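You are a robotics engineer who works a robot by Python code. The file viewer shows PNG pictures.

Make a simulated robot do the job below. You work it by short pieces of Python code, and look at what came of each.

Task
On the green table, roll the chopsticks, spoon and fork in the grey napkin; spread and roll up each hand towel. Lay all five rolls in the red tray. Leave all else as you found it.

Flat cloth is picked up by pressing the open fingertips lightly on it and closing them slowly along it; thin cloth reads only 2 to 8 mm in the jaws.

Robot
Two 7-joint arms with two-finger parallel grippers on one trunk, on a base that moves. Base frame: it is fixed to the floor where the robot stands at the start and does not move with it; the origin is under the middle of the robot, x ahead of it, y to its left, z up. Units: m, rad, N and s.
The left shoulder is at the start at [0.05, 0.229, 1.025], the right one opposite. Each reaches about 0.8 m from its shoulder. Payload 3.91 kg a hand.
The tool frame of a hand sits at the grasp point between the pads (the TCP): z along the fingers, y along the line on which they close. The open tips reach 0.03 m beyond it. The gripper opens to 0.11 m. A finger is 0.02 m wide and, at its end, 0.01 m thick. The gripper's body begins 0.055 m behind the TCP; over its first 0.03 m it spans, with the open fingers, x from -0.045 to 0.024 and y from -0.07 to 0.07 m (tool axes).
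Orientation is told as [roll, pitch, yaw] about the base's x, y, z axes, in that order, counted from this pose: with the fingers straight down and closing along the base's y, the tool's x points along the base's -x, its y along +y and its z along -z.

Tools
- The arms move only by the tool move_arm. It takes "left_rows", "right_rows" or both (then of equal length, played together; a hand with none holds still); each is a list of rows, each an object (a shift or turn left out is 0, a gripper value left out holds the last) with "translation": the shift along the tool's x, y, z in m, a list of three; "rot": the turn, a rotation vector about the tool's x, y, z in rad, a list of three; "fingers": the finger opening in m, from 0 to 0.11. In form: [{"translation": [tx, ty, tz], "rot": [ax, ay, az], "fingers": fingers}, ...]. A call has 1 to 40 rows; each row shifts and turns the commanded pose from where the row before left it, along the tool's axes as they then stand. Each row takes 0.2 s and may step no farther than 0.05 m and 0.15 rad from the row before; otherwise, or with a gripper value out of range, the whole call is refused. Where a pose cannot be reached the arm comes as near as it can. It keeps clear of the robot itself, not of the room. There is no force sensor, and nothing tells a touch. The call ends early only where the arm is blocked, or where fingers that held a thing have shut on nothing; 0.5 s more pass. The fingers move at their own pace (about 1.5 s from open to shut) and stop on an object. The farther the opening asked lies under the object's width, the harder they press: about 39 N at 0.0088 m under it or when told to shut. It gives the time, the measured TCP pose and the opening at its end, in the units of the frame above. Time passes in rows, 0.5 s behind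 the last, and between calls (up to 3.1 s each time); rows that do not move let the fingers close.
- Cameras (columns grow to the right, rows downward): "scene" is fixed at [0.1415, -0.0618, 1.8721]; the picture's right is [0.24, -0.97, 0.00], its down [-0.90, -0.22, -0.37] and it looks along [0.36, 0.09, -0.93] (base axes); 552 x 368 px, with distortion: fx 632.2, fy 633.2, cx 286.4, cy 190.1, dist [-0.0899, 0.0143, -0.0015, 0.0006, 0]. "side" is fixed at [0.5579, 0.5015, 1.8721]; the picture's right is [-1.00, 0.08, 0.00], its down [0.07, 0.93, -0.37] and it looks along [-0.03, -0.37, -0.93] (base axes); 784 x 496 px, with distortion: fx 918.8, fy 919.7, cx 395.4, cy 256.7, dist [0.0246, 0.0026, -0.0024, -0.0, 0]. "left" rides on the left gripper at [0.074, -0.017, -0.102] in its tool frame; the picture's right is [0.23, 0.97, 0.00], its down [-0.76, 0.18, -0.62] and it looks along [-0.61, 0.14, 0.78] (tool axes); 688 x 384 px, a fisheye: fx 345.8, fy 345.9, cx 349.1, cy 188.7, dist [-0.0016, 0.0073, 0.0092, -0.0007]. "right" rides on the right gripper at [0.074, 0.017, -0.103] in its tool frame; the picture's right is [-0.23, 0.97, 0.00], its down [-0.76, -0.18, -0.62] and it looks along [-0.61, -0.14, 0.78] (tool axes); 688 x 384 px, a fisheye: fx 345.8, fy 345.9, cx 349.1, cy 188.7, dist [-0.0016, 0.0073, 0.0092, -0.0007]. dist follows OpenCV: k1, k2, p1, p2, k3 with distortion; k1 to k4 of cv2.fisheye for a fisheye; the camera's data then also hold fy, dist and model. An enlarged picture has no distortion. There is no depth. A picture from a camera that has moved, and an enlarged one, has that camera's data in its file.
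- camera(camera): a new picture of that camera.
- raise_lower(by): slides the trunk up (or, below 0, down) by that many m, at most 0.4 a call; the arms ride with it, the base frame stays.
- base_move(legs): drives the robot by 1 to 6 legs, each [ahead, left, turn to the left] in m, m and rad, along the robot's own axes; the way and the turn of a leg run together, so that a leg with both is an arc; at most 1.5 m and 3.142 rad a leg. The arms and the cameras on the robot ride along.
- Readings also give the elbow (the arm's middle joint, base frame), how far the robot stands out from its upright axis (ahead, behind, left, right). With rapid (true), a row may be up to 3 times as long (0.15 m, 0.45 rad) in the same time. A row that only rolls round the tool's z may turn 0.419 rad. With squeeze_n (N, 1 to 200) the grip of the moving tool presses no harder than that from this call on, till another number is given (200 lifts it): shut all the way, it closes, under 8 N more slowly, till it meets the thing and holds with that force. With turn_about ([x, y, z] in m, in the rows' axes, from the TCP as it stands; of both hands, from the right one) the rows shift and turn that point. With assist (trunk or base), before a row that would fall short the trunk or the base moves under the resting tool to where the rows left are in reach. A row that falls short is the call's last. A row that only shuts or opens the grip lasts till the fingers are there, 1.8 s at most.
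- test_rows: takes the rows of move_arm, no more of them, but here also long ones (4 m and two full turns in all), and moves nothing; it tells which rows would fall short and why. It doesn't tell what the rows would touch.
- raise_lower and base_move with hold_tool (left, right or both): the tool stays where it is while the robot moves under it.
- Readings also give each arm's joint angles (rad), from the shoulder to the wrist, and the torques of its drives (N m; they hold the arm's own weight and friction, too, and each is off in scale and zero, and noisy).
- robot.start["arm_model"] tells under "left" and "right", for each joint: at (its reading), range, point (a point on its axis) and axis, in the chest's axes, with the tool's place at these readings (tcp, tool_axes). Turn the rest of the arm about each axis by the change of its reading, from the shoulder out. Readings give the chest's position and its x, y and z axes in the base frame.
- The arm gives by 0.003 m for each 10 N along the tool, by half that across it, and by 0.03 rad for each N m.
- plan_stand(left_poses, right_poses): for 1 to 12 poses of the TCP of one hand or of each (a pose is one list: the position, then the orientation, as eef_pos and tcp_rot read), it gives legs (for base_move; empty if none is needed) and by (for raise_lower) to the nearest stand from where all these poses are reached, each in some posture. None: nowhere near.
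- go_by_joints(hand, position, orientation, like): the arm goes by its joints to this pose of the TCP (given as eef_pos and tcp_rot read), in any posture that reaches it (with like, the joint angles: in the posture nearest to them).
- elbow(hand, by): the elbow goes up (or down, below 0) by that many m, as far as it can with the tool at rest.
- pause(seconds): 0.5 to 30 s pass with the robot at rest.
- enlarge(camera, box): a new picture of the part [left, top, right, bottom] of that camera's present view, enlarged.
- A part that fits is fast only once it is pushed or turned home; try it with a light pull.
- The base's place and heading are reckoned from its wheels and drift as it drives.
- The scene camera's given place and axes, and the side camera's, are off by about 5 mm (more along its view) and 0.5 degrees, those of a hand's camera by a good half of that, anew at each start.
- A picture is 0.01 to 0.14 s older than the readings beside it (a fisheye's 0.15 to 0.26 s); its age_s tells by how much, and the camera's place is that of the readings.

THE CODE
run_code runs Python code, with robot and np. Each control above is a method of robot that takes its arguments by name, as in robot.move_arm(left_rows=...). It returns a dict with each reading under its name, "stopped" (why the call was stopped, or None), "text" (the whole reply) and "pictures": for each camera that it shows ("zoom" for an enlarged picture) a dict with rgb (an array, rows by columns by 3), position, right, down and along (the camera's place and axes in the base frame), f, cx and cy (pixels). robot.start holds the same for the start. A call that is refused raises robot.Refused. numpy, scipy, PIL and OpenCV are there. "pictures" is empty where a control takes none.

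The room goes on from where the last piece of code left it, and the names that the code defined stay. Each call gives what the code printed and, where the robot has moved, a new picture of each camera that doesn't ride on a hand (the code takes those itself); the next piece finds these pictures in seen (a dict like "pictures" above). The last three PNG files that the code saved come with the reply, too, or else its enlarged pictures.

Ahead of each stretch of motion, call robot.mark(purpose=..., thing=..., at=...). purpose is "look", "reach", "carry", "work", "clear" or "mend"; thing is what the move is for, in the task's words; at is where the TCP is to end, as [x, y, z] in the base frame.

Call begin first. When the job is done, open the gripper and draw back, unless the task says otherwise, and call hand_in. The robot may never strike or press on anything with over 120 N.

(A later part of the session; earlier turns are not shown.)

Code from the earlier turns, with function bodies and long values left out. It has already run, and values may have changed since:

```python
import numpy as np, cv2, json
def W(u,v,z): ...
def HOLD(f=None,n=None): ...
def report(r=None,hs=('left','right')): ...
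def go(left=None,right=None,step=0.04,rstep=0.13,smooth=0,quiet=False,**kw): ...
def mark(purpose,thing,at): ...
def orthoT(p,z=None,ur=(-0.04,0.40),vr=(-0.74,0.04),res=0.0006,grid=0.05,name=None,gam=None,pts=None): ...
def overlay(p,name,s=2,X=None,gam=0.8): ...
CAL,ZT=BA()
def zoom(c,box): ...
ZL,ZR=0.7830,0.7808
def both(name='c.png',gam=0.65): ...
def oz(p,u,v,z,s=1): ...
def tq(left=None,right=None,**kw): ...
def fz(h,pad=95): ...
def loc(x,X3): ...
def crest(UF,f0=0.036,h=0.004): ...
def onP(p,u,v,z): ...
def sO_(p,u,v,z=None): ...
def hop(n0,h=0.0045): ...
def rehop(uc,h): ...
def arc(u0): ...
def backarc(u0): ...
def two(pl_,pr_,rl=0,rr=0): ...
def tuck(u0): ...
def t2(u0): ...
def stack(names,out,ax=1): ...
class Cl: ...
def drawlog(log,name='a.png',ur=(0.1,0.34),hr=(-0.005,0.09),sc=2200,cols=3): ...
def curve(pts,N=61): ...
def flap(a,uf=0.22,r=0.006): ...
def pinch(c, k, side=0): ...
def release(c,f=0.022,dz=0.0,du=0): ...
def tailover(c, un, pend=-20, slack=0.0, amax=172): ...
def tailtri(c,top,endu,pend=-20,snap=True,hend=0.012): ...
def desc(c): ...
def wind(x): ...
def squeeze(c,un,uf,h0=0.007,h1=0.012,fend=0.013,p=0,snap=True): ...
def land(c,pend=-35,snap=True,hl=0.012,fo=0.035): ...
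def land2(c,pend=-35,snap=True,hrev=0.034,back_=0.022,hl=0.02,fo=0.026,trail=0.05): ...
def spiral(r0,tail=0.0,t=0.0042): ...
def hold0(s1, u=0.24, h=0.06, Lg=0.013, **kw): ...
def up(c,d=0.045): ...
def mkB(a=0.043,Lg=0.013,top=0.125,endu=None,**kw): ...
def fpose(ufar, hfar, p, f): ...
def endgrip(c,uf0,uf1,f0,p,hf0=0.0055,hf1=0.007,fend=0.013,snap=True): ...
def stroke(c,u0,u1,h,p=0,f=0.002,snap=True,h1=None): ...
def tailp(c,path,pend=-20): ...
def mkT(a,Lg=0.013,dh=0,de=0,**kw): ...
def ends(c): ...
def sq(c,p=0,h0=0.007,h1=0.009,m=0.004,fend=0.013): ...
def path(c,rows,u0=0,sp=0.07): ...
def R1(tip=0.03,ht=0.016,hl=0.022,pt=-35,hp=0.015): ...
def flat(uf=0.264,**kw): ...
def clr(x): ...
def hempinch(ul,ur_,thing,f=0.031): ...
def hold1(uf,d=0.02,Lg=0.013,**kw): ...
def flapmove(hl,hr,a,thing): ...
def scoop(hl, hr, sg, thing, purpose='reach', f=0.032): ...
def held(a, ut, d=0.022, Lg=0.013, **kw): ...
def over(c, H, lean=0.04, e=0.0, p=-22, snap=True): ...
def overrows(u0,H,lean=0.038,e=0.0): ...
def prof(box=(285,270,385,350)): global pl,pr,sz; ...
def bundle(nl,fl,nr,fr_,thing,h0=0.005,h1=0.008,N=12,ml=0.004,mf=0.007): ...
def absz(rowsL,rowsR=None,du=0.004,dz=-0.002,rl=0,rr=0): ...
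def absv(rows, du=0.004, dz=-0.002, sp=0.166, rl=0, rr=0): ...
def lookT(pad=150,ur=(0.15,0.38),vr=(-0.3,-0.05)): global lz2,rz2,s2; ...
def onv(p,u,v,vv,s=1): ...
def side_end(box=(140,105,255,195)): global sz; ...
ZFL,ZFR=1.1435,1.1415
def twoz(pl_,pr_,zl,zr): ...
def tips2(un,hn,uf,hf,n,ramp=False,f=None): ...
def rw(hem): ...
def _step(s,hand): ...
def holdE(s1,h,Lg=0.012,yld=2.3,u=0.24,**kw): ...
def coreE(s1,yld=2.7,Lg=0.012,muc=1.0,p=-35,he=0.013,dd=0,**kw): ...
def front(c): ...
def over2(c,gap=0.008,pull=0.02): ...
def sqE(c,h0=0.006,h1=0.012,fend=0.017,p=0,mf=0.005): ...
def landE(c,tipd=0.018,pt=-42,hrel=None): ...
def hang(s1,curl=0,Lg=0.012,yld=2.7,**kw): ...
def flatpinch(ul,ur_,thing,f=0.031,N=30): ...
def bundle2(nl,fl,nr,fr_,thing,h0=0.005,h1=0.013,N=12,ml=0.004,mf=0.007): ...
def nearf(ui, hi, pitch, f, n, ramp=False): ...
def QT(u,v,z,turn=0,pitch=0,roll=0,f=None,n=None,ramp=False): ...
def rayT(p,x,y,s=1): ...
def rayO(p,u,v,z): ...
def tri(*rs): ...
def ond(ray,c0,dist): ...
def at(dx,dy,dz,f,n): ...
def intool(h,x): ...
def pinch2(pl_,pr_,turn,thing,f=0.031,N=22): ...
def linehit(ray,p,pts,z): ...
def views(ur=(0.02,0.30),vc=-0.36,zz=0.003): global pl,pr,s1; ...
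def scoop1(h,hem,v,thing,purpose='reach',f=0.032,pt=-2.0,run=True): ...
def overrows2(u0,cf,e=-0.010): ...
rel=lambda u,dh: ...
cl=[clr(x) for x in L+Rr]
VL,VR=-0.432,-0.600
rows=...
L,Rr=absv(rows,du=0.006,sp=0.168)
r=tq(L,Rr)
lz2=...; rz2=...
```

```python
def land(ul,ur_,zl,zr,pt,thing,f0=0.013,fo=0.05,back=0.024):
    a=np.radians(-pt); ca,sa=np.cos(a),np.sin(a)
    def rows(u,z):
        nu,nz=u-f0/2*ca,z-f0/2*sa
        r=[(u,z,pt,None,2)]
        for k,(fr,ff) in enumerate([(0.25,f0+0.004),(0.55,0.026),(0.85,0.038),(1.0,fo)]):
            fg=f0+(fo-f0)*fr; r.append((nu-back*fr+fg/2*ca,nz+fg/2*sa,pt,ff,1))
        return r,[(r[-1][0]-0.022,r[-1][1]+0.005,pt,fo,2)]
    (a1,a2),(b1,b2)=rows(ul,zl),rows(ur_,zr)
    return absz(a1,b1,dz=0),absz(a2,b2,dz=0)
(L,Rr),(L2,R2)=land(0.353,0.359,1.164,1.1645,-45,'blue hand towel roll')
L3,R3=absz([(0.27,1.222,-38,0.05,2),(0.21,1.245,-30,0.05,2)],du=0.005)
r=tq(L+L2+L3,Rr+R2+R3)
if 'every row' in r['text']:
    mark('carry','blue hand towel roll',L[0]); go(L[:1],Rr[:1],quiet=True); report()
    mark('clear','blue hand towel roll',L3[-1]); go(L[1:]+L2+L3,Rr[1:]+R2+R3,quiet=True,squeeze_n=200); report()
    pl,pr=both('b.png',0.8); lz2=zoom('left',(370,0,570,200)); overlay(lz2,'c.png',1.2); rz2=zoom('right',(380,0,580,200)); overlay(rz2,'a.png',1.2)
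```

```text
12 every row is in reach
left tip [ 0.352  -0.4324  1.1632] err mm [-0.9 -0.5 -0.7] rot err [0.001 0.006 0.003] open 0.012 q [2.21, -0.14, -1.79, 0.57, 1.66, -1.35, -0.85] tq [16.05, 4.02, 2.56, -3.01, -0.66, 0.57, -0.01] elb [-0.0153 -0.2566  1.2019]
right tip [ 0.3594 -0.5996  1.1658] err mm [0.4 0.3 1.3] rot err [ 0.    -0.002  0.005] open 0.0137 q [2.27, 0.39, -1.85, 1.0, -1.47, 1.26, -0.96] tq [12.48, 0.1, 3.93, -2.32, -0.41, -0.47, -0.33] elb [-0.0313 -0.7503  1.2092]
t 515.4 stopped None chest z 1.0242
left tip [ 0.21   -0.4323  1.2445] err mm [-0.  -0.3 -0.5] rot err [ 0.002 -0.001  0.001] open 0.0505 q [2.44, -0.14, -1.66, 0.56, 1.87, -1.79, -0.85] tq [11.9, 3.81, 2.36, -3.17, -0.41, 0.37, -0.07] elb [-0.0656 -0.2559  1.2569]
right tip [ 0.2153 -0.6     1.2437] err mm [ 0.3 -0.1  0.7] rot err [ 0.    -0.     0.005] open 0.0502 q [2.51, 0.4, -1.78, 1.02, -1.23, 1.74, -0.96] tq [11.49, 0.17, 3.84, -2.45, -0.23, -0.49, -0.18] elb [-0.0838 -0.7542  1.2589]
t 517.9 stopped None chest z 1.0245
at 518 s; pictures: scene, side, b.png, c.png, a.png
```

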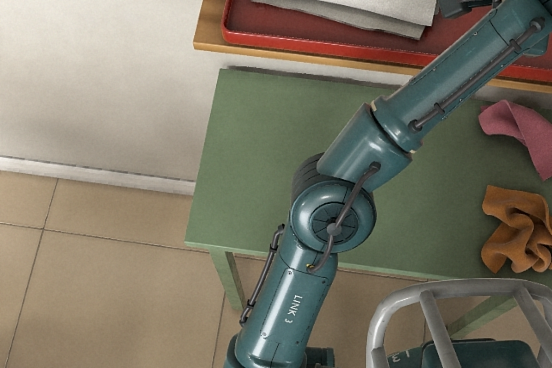

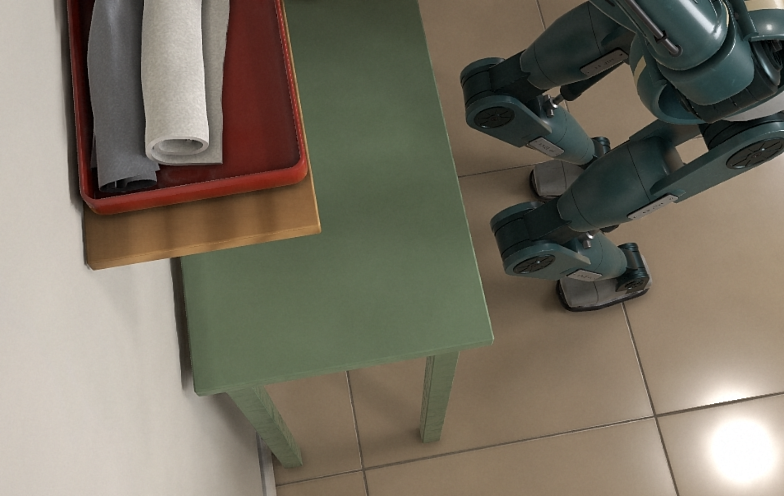

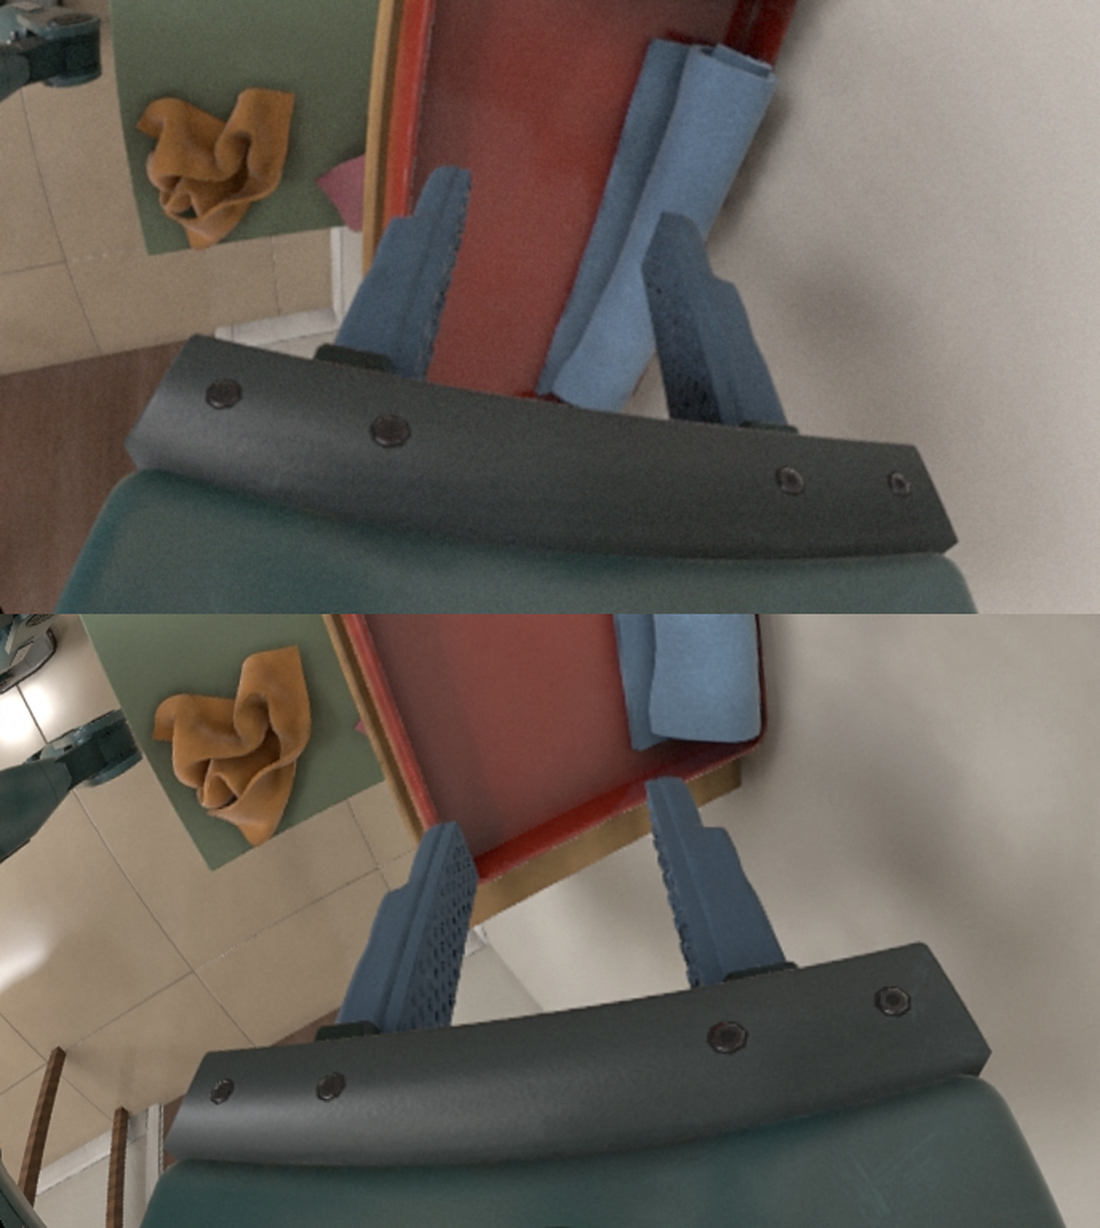

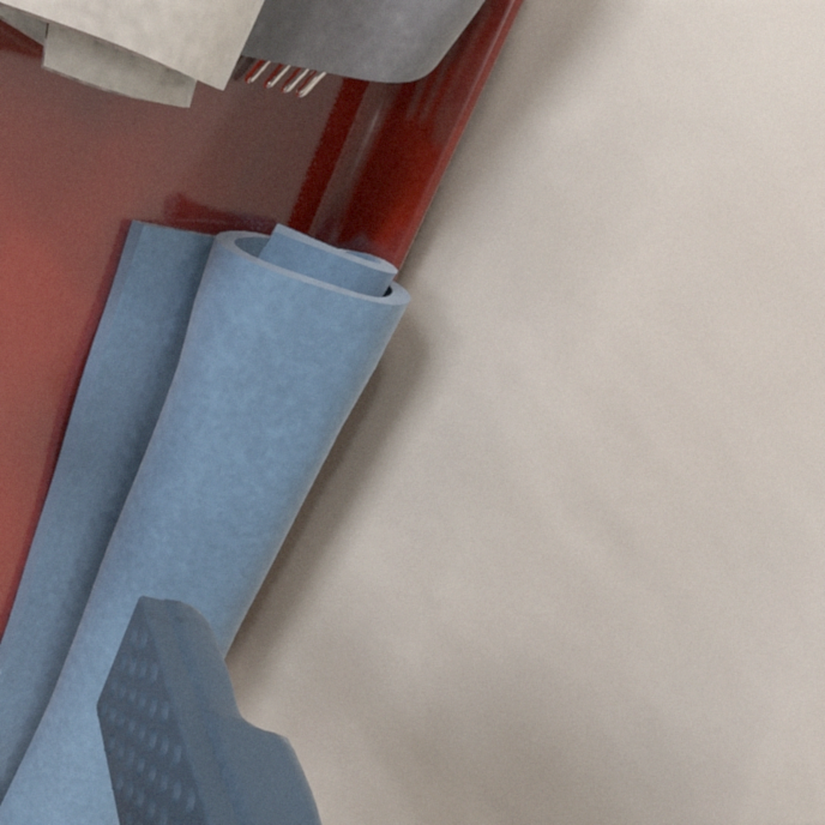

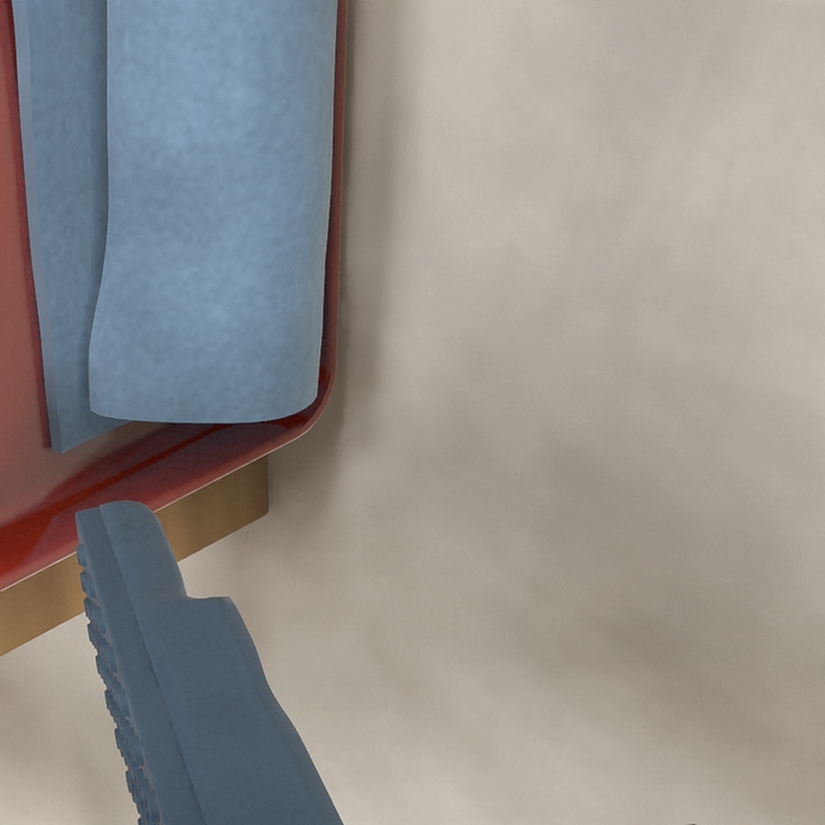

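```python
print('L hem',[oz(lz2,x,y,1.1465,1.2) for x,y in [(133,222),(75,410),(5,650)]])
print('L front',[oz(lz2,x,y,1.158,1.2) for x,y in [(216,240),(170,390),(90,610)]],'rear',[oz(lz2,x,y,1.176,1.2) for x,y in [(409,298),(330,455),(235,635)]])
print('R hem',[oz(rz2,x,y,1.147,1.2) for x,y in [(20,10),(35,260),(58,450)]])
print('R front',[oz(rz2,x,y,1.158,1.2) for x,y in [(107,10),(103,260),(91,400)]],'rear',[oz(rz2,x,y,1.176,1.2) for x,y in [(338,10),(325,260),(318,390)]])
zl=zoom('left',(70,35,200,165)); overlay(zl,'a.png',1.2); zr=zoom('right',(80,10,230,160)); overlay(zr,'b.png',1.2)
zs=zoom('scene',(460,170,552,285)); overlay(zs,'c.png',1.6)
```

```text
L hem [array([ 0.3101, -0.3994,  1.1465]), array([ 0.3104, -0.4434,  1.1465]), array([ 0.3125, -0.5164,  1.1465])]
L front [array([ 0.3256, -0.3983,  1.158 ]), array([ 0.3284, -0.433 ,  1.158 ]), array([ 0.3286, -0.497 ,  1.158 ])] rear [array([ 0.3775, -0.4014,  1.176 ]), array([ 0.376 , -0.4419,  1.176 ]), array([ 0.3719, -0.4985,  1.176 ])]
R hem [array([ 0.3161, -0.5422,  1.147 ]), array([ 0.3112, -0.5899,  1.147 ]), array([ 0.3101, -0.6368,  1.147 ])]
R front [array([ 0.3298, -0.5461,  1.158 ]), array([ 0.3224, -0.5925,  1.158 ]), array([ 0.3145, -0.6229,  1.158 ])] rear [array([ 0.3762, -0.5576,  1.176 ]), array([ 0.374 , -0.6072,  1.176 ]), array([ 0.3725, -0.6386,  1.176 ])]
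at 518 s; pictures: a.png, b.png, c.png
```

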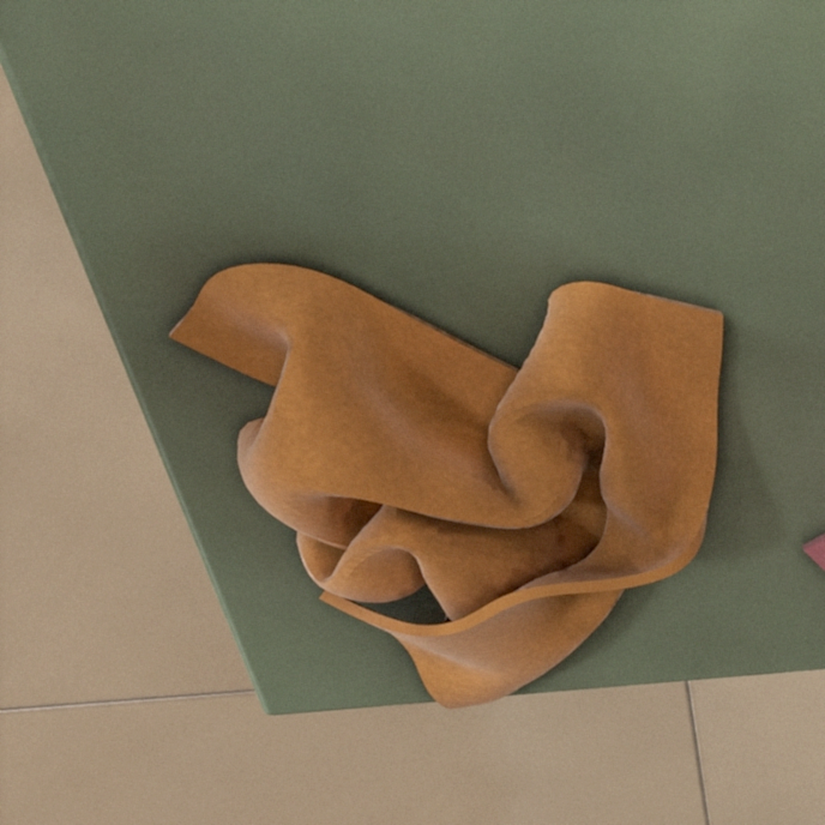

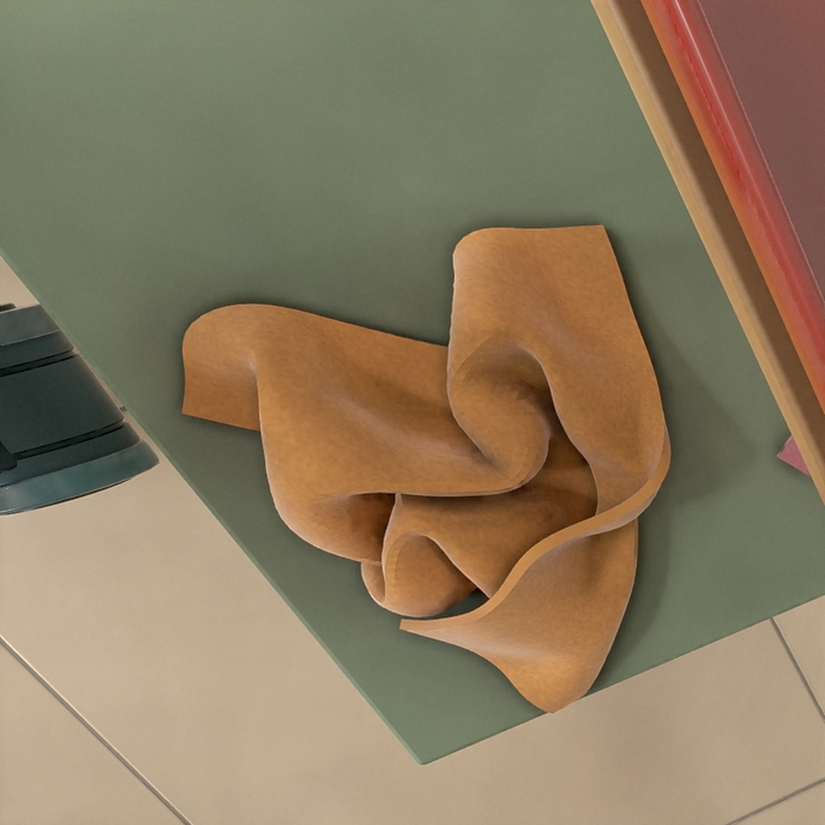

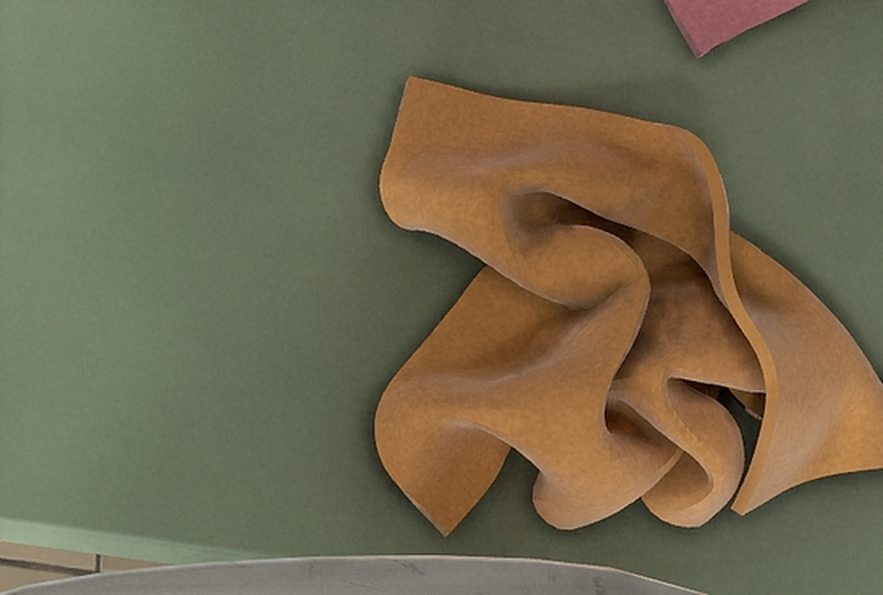

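```python
print('P2',tri(rayT(zl,321,598,1.2),rayT(zr,402,626,1.2),rayT(zs,738,513,1.6)),tri(rayT(zr,402,626,1.2),rayT(zs,738,513,1.6)))
print('P1',tri(rayT(zl,722,313,1.2),rayT(zr,604,226,1.2),rayT(zs,412,77,1.6)),oz(zl,722,313,ZL+0.003,1.2),oz(zr,604,226,ZR+0.003,1.2),oz(zs,412,77,ZT+0.003,1.6))
print('P3',tri(rayT(zl,170,335,1.2),rayT(zr,183,414,1.2),rayT(zs,445,535,1.6)))
print('bend',tri(rayT(zl,440,630,1.2),rayT(zr,485,610,1.2),rayT(zs,770,380,1.6)))
print('low hem',tri(rayT(zl,398,640,1.2),rayT(zr,470,645,1.2),rayT(zs,800,481,1.6)))
print('far hem',oz(zl,720,420,ZL+0.003,1.2),'left edge',oz(zl,640,293,ZL+0.003,1.2))
```

```text
P2 (array([ 0.0415, -0.6591,  0.802 ]), [0.0072, 0.0045, 0.0052]) (array([ 0.0425, -0.6596,  0.7886]), [0.0001, 0.0001])
P1 (array([ 0.1909, -0.549 ,  0.7904]), [0.0059, 0.0052, 0.004]) [ 0.1903 -0.5566  0.786 ] [ 0.1953 -0.5459  0.7838] [ 0.1886 -0.5471  0.7876]
P3 (array([ 0.0234, -0.5655,  0.789 ]), [0.007, 0.0039, 0.0047])
bend (array([ 0.0779, -0.6567,  0.8356]), [0.0066, 0.0039, 0.005])
low hem (array([ 0.0584, -0.6799,  0.7986]), [0.0086, 0.0063, 0.0054])
far hem [ 0.1854 -0.601   0.786 ] left edge [ 0.1625 -0.5507  0.786 ]
at 518 s; pictures: none, as the robot has not moved
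```

```python
L=[QT(0.13,-0.44,1.22,0,-27,0,0.032,2),QT(0.09,-0.455,1.10,0,-25,-2,None,3),QT(0.10,-0.49,0.96,0,-19,-5,None,4),QT(0.145,-0.535,0.875,-4,-10,-6,None,3),QT(0.172,-0.56,0.832,-6,-2,-6,None,2)]
Rr=[QT(0.135,-0.62,1.22,-8,-27,0,0.024,2),QT(0.09,-0.65,1.11,-30,-23,0,None,3),QT(0.065,-0.67,0.98,-60,-14,0,None,4),QT(0.055,-0.668,0.90,-82,-8,0,None,3),QT(0.054,-0.664,0.862,-90,-5,0,None,2)]
cl=[clr(x) for x in L+Rr]; print(cl); r=tq(L,Rr)
if 'every row' in r['text'] and min(cl)>0.008:
    mark('reach','orange hand towel',L[-1]); go(L,Rr,quiet=True,squeeze_n=200); report()
    pl,pr=both('a.png',0.8); rz2=fz('right',130); lz2=fz('left',130); overlay(rz2,'b.png',1.2); overlay(lz2,'c.png',1.2)
```

```text
[0.111, 0.144, 0.112, 0.039, 0.028, 0.106, 0.137, 0.129, 0.117, 0.111]
14 every row is in reach
left tip [ 0.1707 -0.5599  0.8311] err mm [-1.1  0.  -0.9] rot err [ 0.002  0.006 -0.001] open 0.0315 q [1.78, -0.18, -1.81, 1.05, 1.9, -1.34, -0.5] tq [15.98, 2.13, 5.18, -1.67, -0.14, 0.14, 0.02] elb [ 0.0337 -0.2681  1.0821]
right tip [ 0.0545 -0.6633  0.8623] err mm [0.5 0.7 0.3] rot err [-0.     0.001 -0.001] open 0.0241 q [2.3, 1.05, -2.19, 2.24, -1.35, 1.35, 1.07] tq [8.11, -3.77, 5.01, -1.27, -0.21, -0.12, -0.29] elb [-0.1261 -0.9121  1.1279]
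t 521.3 stopped None chest z 1.0241
at 521 s; pictures: scene, side, a.png, b.png, c.png
```

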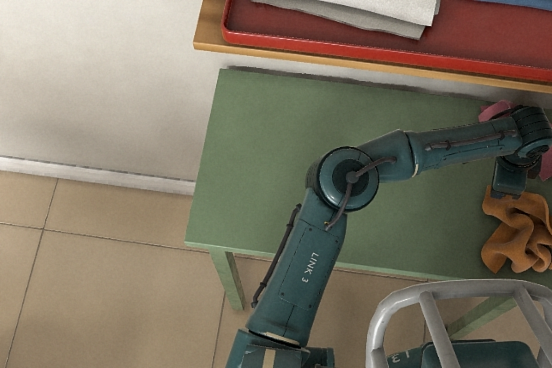

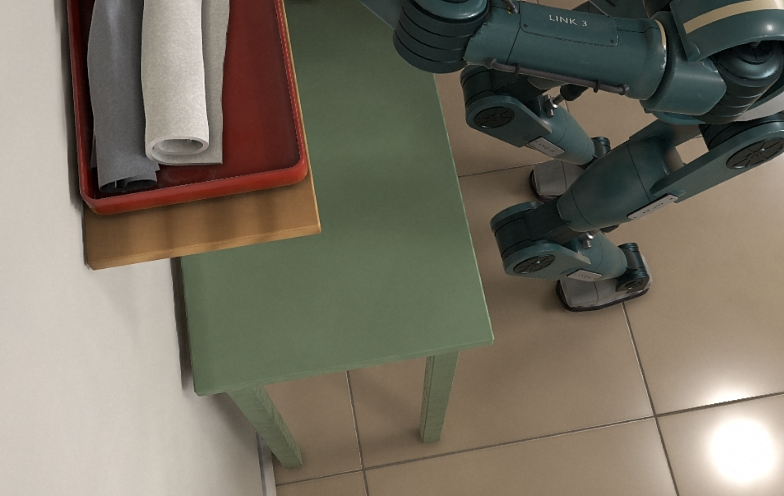

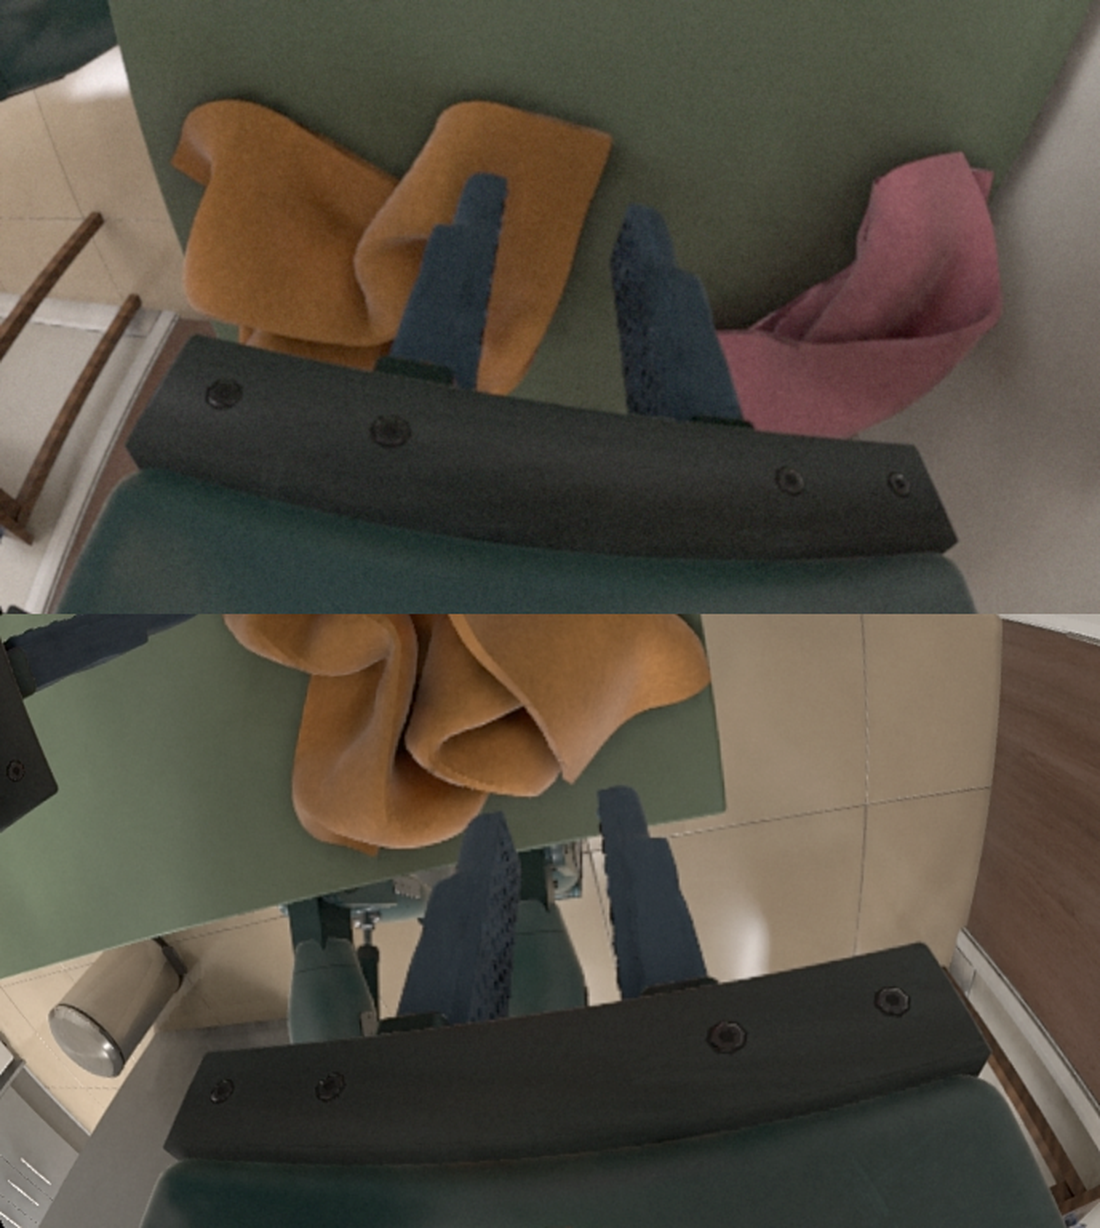

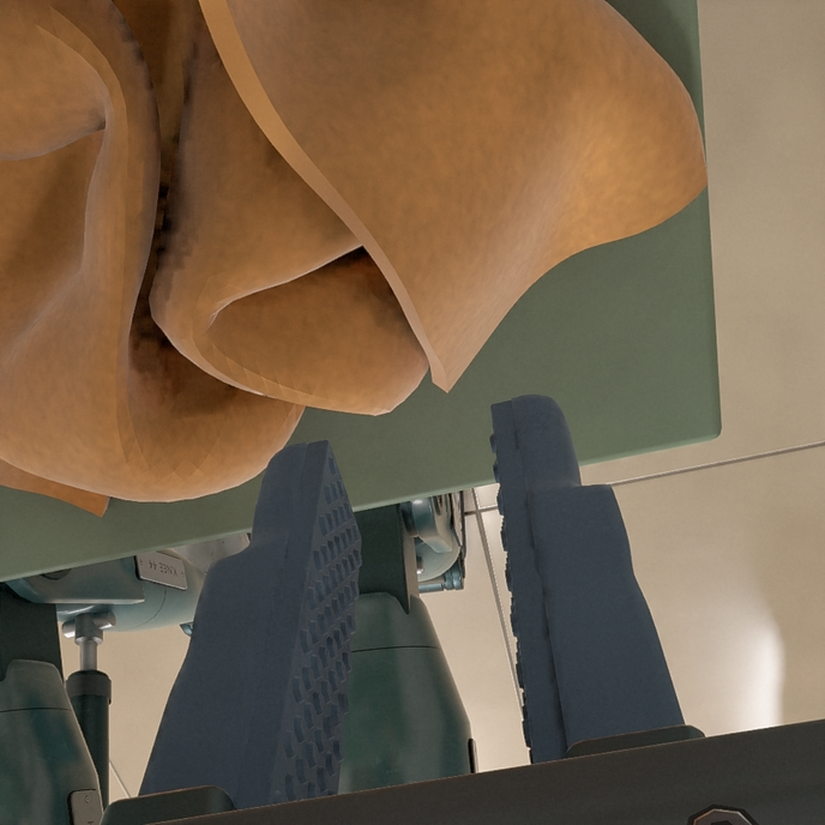

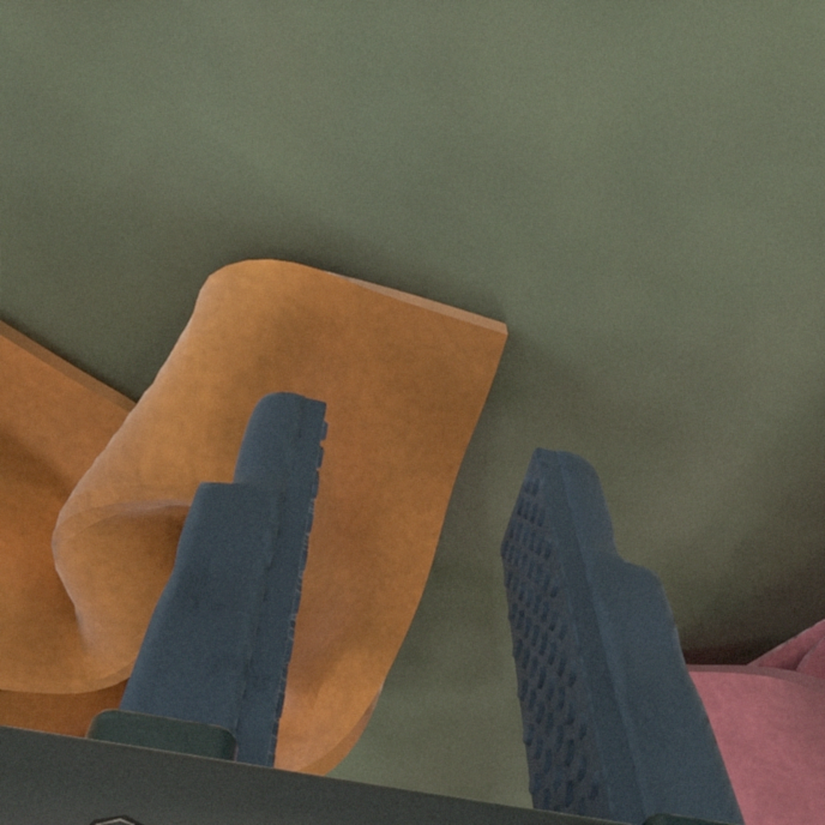

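```python
print('P2',tri(rayT(rz2,445,390,1.2),rayT(zs,738,513,1.6)),tri(rayT(rz2,445,390,1.2),rayT(zr,402,626,1.2)),tri(rayT(rz2,445,390,1.2),rayT(zl,321,598,1.2)))
def curvehit(ray,p,pts,s):
    best=[]
    for (a,b) in zip(pts[:-1],pts[1:]):
        for t in np.linspace(0,1,15):
            q=np.array(a)*(1-t)+np.array(b)*t; best.append(tri(ray,rayT(p,q[0],q[1],s)))
    return sorted(best,key=lambda b:b[1][0])[0]
hemS=[(738,513),(755,475),(768,430),(772,385),(760,340),(735,300),(722,250)]
for q in hemS[1:5]:
    print('hem',q,curvehit(rayT(zs,*q,1.6),rz2,[(440,385),(415,330),(385,265),(340,205),(280,135),(235,65),(212,0)],1.2))
print('lump',tri(rayT(rz2,378,413,1.2),rayT(zs,700,526,1.6)),tri(rayT(rz2,425,370,1.2),rayT(zs,742,470,1.6)))
print('P1',[oz(lz2,507,328,z,1.2) for z in (ZL+0.003,ZL+0.008)],tri(rayT(lz2,507,328,1.2),rayT(zs,412,77,1.6)),tri(rayT(lz2,507,328,1.2),rayT(zl,722,313,1.2)))
print('far hem',[oz(lz2,x,y,ZL+0.003,1.2) for x,y in [(478,420),(448,510)]],'side',[oz(lz2,x,y,ZL+0.003,1.2) for x,y in [(420,300),(340,275)]])
```

```text
P2 (array([ 0.0419, -0.6628,  0.7863]), [0.0025, 0.0025]) (array([ 0.0382, -0.6632,  0.7756]), [0.0017, 0.0017]) (array([ 0.0426, -0.6666,  0.8009]), [0.0029, 0.0029])
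hem (755, 475) (array([ 0.054 , -0.6628,  0.7962]), [0.0002, 0.0002])
hem (768, 430) (array([ 0.0662, -0.6623,  0.8088]), [0.0002, 0.0002])
hem (772, 385) (array([ 0.0794, -0.6605,  0.8171]), [0.0001, 0.0001])
hem (760, 340) (array([ 0.0932, -0.655 ,  0.8215]), [0.0001, 0.0001])
lump (array([ 0.0375, -0.6479,  0.785 ]), [0.0005, 0.0005]) (array([ 0.0524, -0.6598,  0.7993]), [0.0033, 0.0033])
P1 [array([ 0.1889, -0.5558,  0.786 ]), array([ 0.188 , -0.5533,  0.791 ])] (array([ 0.1841, -0.5452,  0.8021]), [0.0028, 0.0028]) (array([ 0.1908, -0.5597,  0.7779]), [0.0004, 0.0004])
far hem [array([ 0.1869, -0.5768,  0.786 ]), array([ 0.1841, -0.6009,  0.786 ])] side [array([ 0.1715, -0.552 ,  0.786 ]), array([ 0.1562, -0.5489,  0.786 ])]
at 521 s; pictures: none, as the robot has not moved
```

```python
cL=0.1876+0.003-0.014
L=[QT(cL,-0.568,ZL+0.02,-6,2,-1,0.028,2),QT(cL,-0.569,ZL+0.008,-6,2.2,0,0.028,1),QT(cL,-0.569,ZL+0.0008,-6,2.2,0,0.028,2)]
Rr=[QT(0.046,-0.666,0.83,-90,-20,0,0.018,2),QT(0.053,-0.666,0.812,-90,-28,0,0.018,1),QT(0.064,-0.666,0.794,-90,-28,0,0.018,2)]
cl=[clr(x) for x in L+Rr]; print(cl); r=tq(L,Rr)
if 'every row' in r['text'] and min(cl)>0.008:
    mark('reach','orange hand towel',L[-1]); go(L,Rr,quiet=True,squeeze_n=200); report()
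    rz2=fz('right',130); lz2=fz('left',130); overlay(rz2,'b.png',1.2); overlay(lz2,'c.png',1.2)
```

```text
[0.052, 0.064, 0.071, 0.186, 0.217, 0.216]
5 right hand would fall short: row 3 (row 3: joint 4 at its end (1 is at the shoulder); short by 0.014 m and 0.105 rad; the last pose is in reach with the trunk moved by 0.05 m; with assist the robot looks for a place from which the rows are in reach)
at 521 s; pictures: scene, side
```

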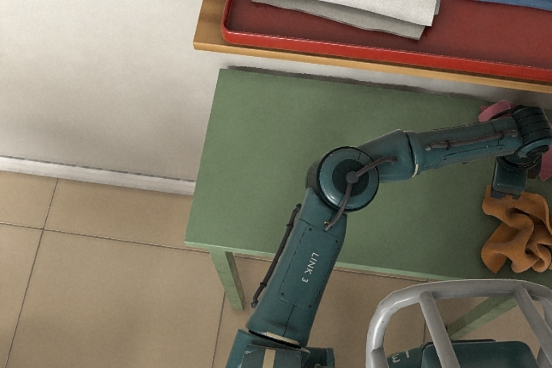

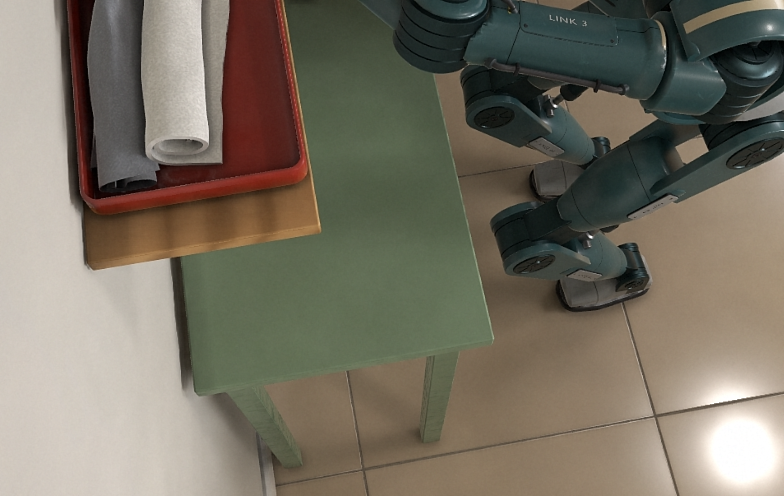

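```python
Rr=[QT(0.053,-0.666,0.832,-90,-12,0,0.018,2),QT(0.058,-0.666,0.812,-90,-17,0,0.018,1),QT(0.064,-0.666,0.7945,-90,-18,0,0.018,2)]
cl=[clr(x) for x in L+Rr]; print(cl); r=tq(L,Rr)
if 'every row' in r['text'] and min(cl)>0.008:
    mark('reach','orange hand towel',L[-1]); go(L,Rr,quiet=True,squeeze_n=200); report()
    rz2=fz('right',130); lz2=fz('left',130); overlay(rz2,'b.png',1.2); overlay(lz2,'c.png',1.2)
```

```text
[0.052, 0.064, 0.071, 0.148, 0.171, 0.178]
5 every row is in reach
left tip [ 0.1762 -0.5693  0.7849] err mm [-0.2 -0.2  1.1] rot err [-0.003  0.004  0.   ] open 0.0287 q [1.66, -0.36, -1.89, 0.72, 1.93, -1.43, -0.64] tq [12.9, 0.21, 3.18, -1.77, -0.19, -0.01, -0.06] elb [ 0.0206 -0.3214  1.046 ]
right tip [ 0.0644 -0.6652  0.7946] err mm [0.4 0.7 0.1] rot err [0.005 0.001 0.002] open 0.0182 q [2.04, 1.16, -2.17, 2.4, -1.88, 1.21, 1.28] tq [7.45, -1.69, 4.22, 0.5, -0.23, -0.1, -0.25] elb [-0.1296 -0.9289  1.0781]
t 522.8 stopped None chest z 1.0251
at 523 s; pictures: scene, side, b.png, c.png
```

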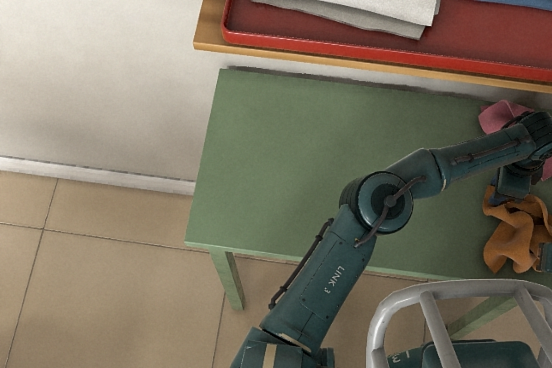

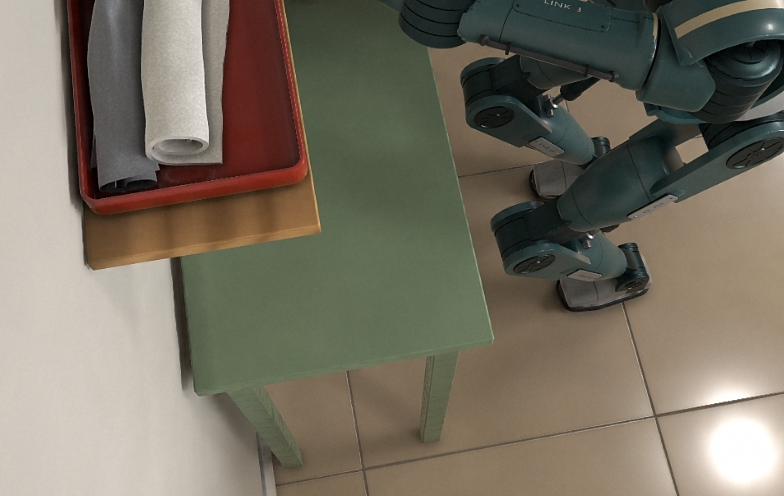

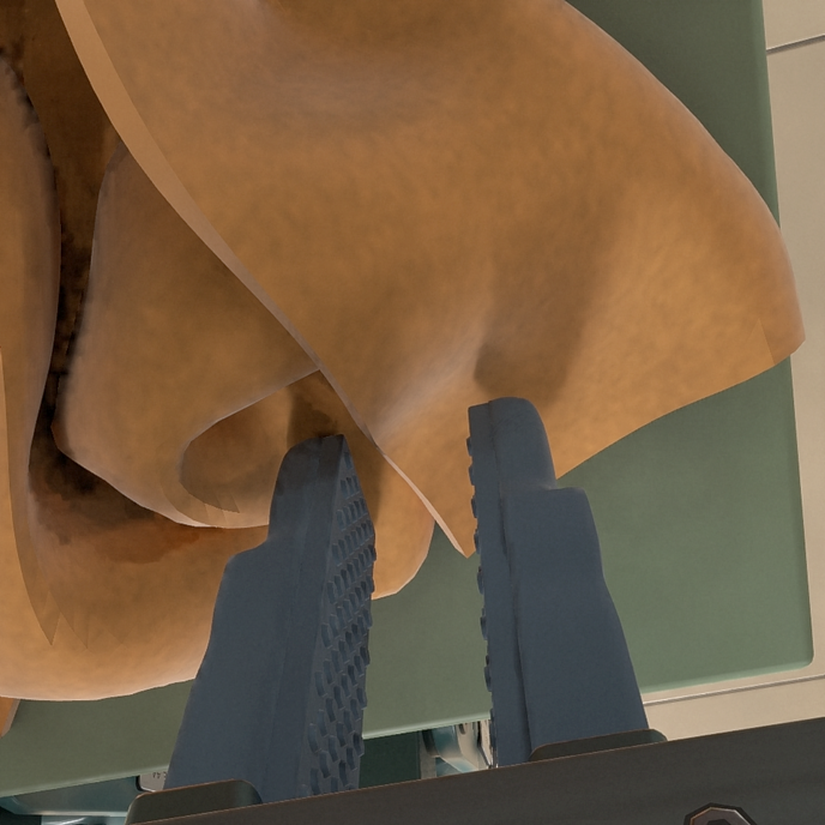

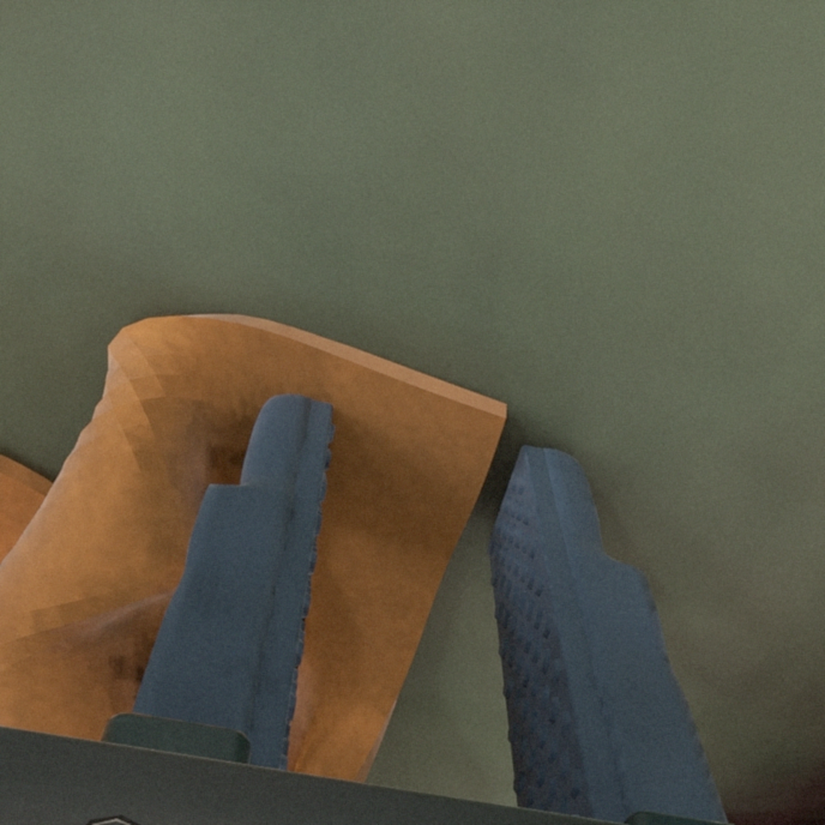

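```python
L=[QT(cL-0.004,-0.569,ZL+0.0006,-6,2.2,0,0.013,3,True)]
Rr=[QT(0.065,-0.668,0.7915,-90,-18,0,0.013,3,True)]
mark('reach','orange hand towel',L[-1]); go(L,Rr,quiet=True)
go([QT(cL-0.007,-0.569,ZL+0.001,-6,1,0,0.0,1),HOLD(0.0,1)],[HOLD(0.0,1),HOLD(0.0,1)],squeeze_n=25)
rz2=fz('right',130); lz2=fz('left',130); overlay(rz2,'b.png',1.2); overlay(lz2,'c.png',1.2)
```

```text
left tip [ 0.1693 -0.5689  0.7857] err mm [-0.3  0.1  1.7] rot err [-0.    -0.001  0.002] open 0.0036 q [1.69, -0.34, -1.89, 0.82, 1.92, -1.4, -0.57] tq [13.29, 0.97, 3.47, -1.82, -0.14, 0.1, -0.03] elb [ 0.0235 -0.3126  1.052 ]
right tip [ 0.0653 -0.6678  0.792 ] err mm [0.3 0.1 0.5] rot err [ 0.005 -0.002  0.002] open 0.0027 q [2.03, 1.16, -2.18, 2.4, -1.9, 1.21, 1.28] tq [6.59, -1.63, 4.08, 0.52, -0.28, -0.19, -0.26] elb [-0.1317 -0.9297  1.076 ]
t 524.5 stopped None chest z 1.025
at 524 s; pictures: scene, side, b.png, c.png
```

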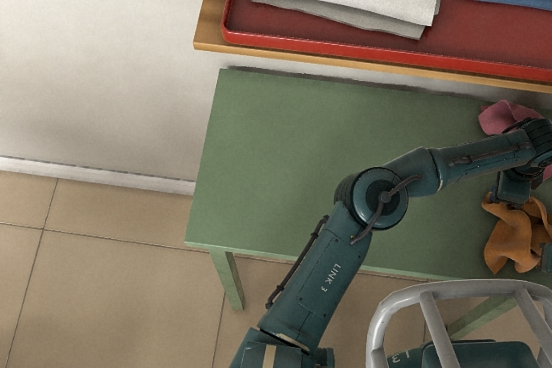

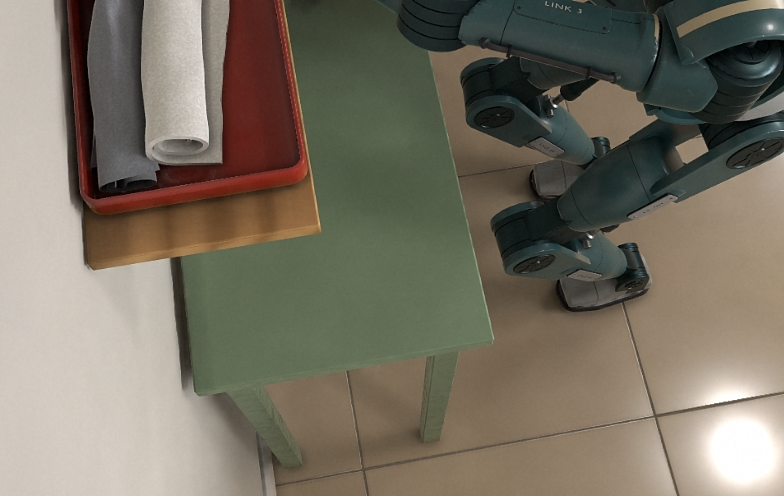

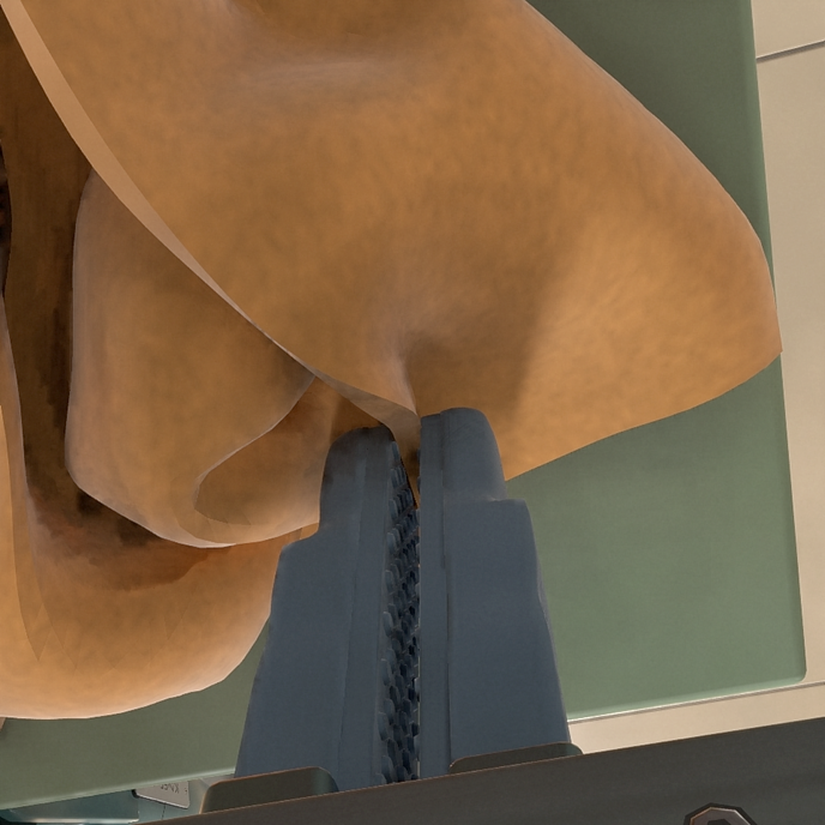

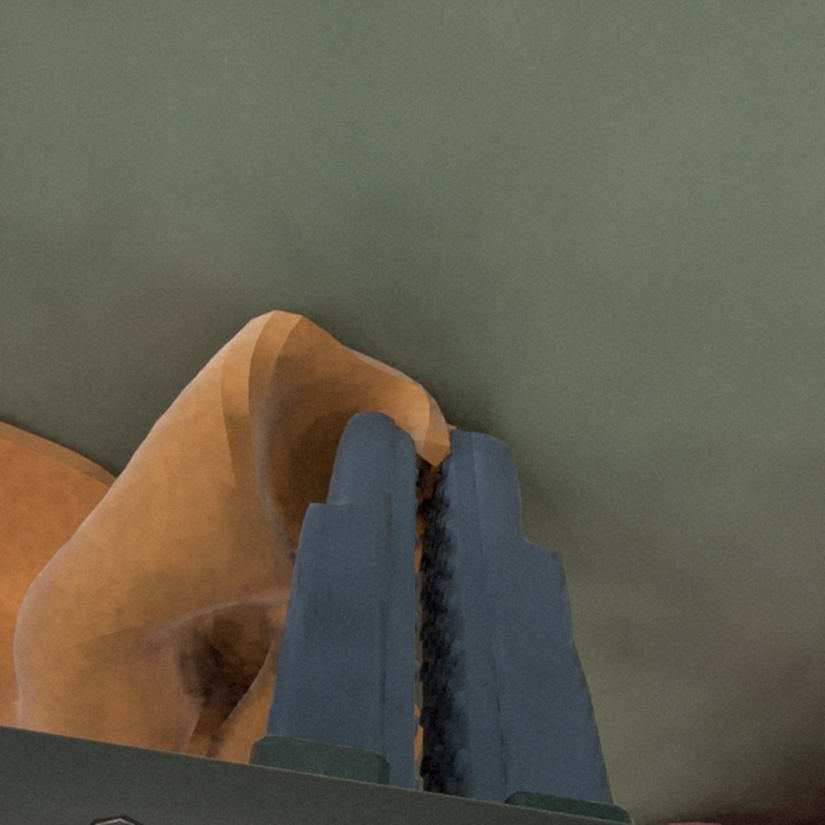

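```python
L=[QT(0.158,-0.56,0.825,-6,-3,-2,None,1),QT(0.125,-0.53,0.89,-6,-10,-4,None,2),QT(0.085,-0.455,0.975,-4,-13,-4,None,3),QT(0.06,-0.355,1.04,-1,-13,-3,None,3),QT(0.05,-0.272,1.06,0,-13,-2,None,3)]
Rr=[QT(0.066,-0.667,0.83,-84,-13,0,None,1),QT(0.064,-0.66,0.893,-68,-6,3,None,2),QT(0.06,-0.62,0.975,-42,-6,4,None,3),QT(0.056,-0.537,1.04,-16,-10,2,None,3),QT(0.054,-0.462,1.06,0,-13,0,None,3)]
cl=[clr(x) for x in L+Rr]; print(cl); r=tq(L,Rr)
if 'every row' in r['text'] and min(cl)>0.008:
    mark('work','orange hand towel',Rr[-1]); go(L,Rr,quiet=True); report()
    pl,pr=both('a.png',0.8); sz=zoom('side',(300,0,480,200)); overlay(sz,'b.png',1.2); s1=zoom('scene',(310,130,530,290)); overlay(s1,'c.png',1.5)
```

```text
[0.04, 0.055, 0.105, 0.13, 0.141, 0.141, 0.1, 0.104, 0.123, 0.137]
15 every row is in reach
left tip [ 0.0497 -0.2723  1.059 ] err mm [-0.4 -0.3 -1. ] rot err [ 0.003 -0.002 -0.001] open 0.0034 q [2.38, 0.77, -1.63, 1.98, 2.1, -1.69, -0.34] tq [8.97, -2.71, 4.57, -4.05, -0.32, 0.05, 0.04] elb [-0.0987  0.0073  1.1939]
right tip [ 0.0541 -0.4615  1.061 ] err mm [0.2 0.5 1. ] rot err [-0.001  0.002 -0.001] open 0.0029 q [2.36, 0.4, -1.61, 1.79, -1.02, 1.64, -0.17] tq [9.53, 2.01, 4.66, -3.13, -0.27, -0.19, -0.26] elb [-0.0527 -0.7524  1.232 ]
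t 528.0 stopped None chest z 1.0241
at 530 s; pictures: scene, side, a.png, b.png, c.png
```

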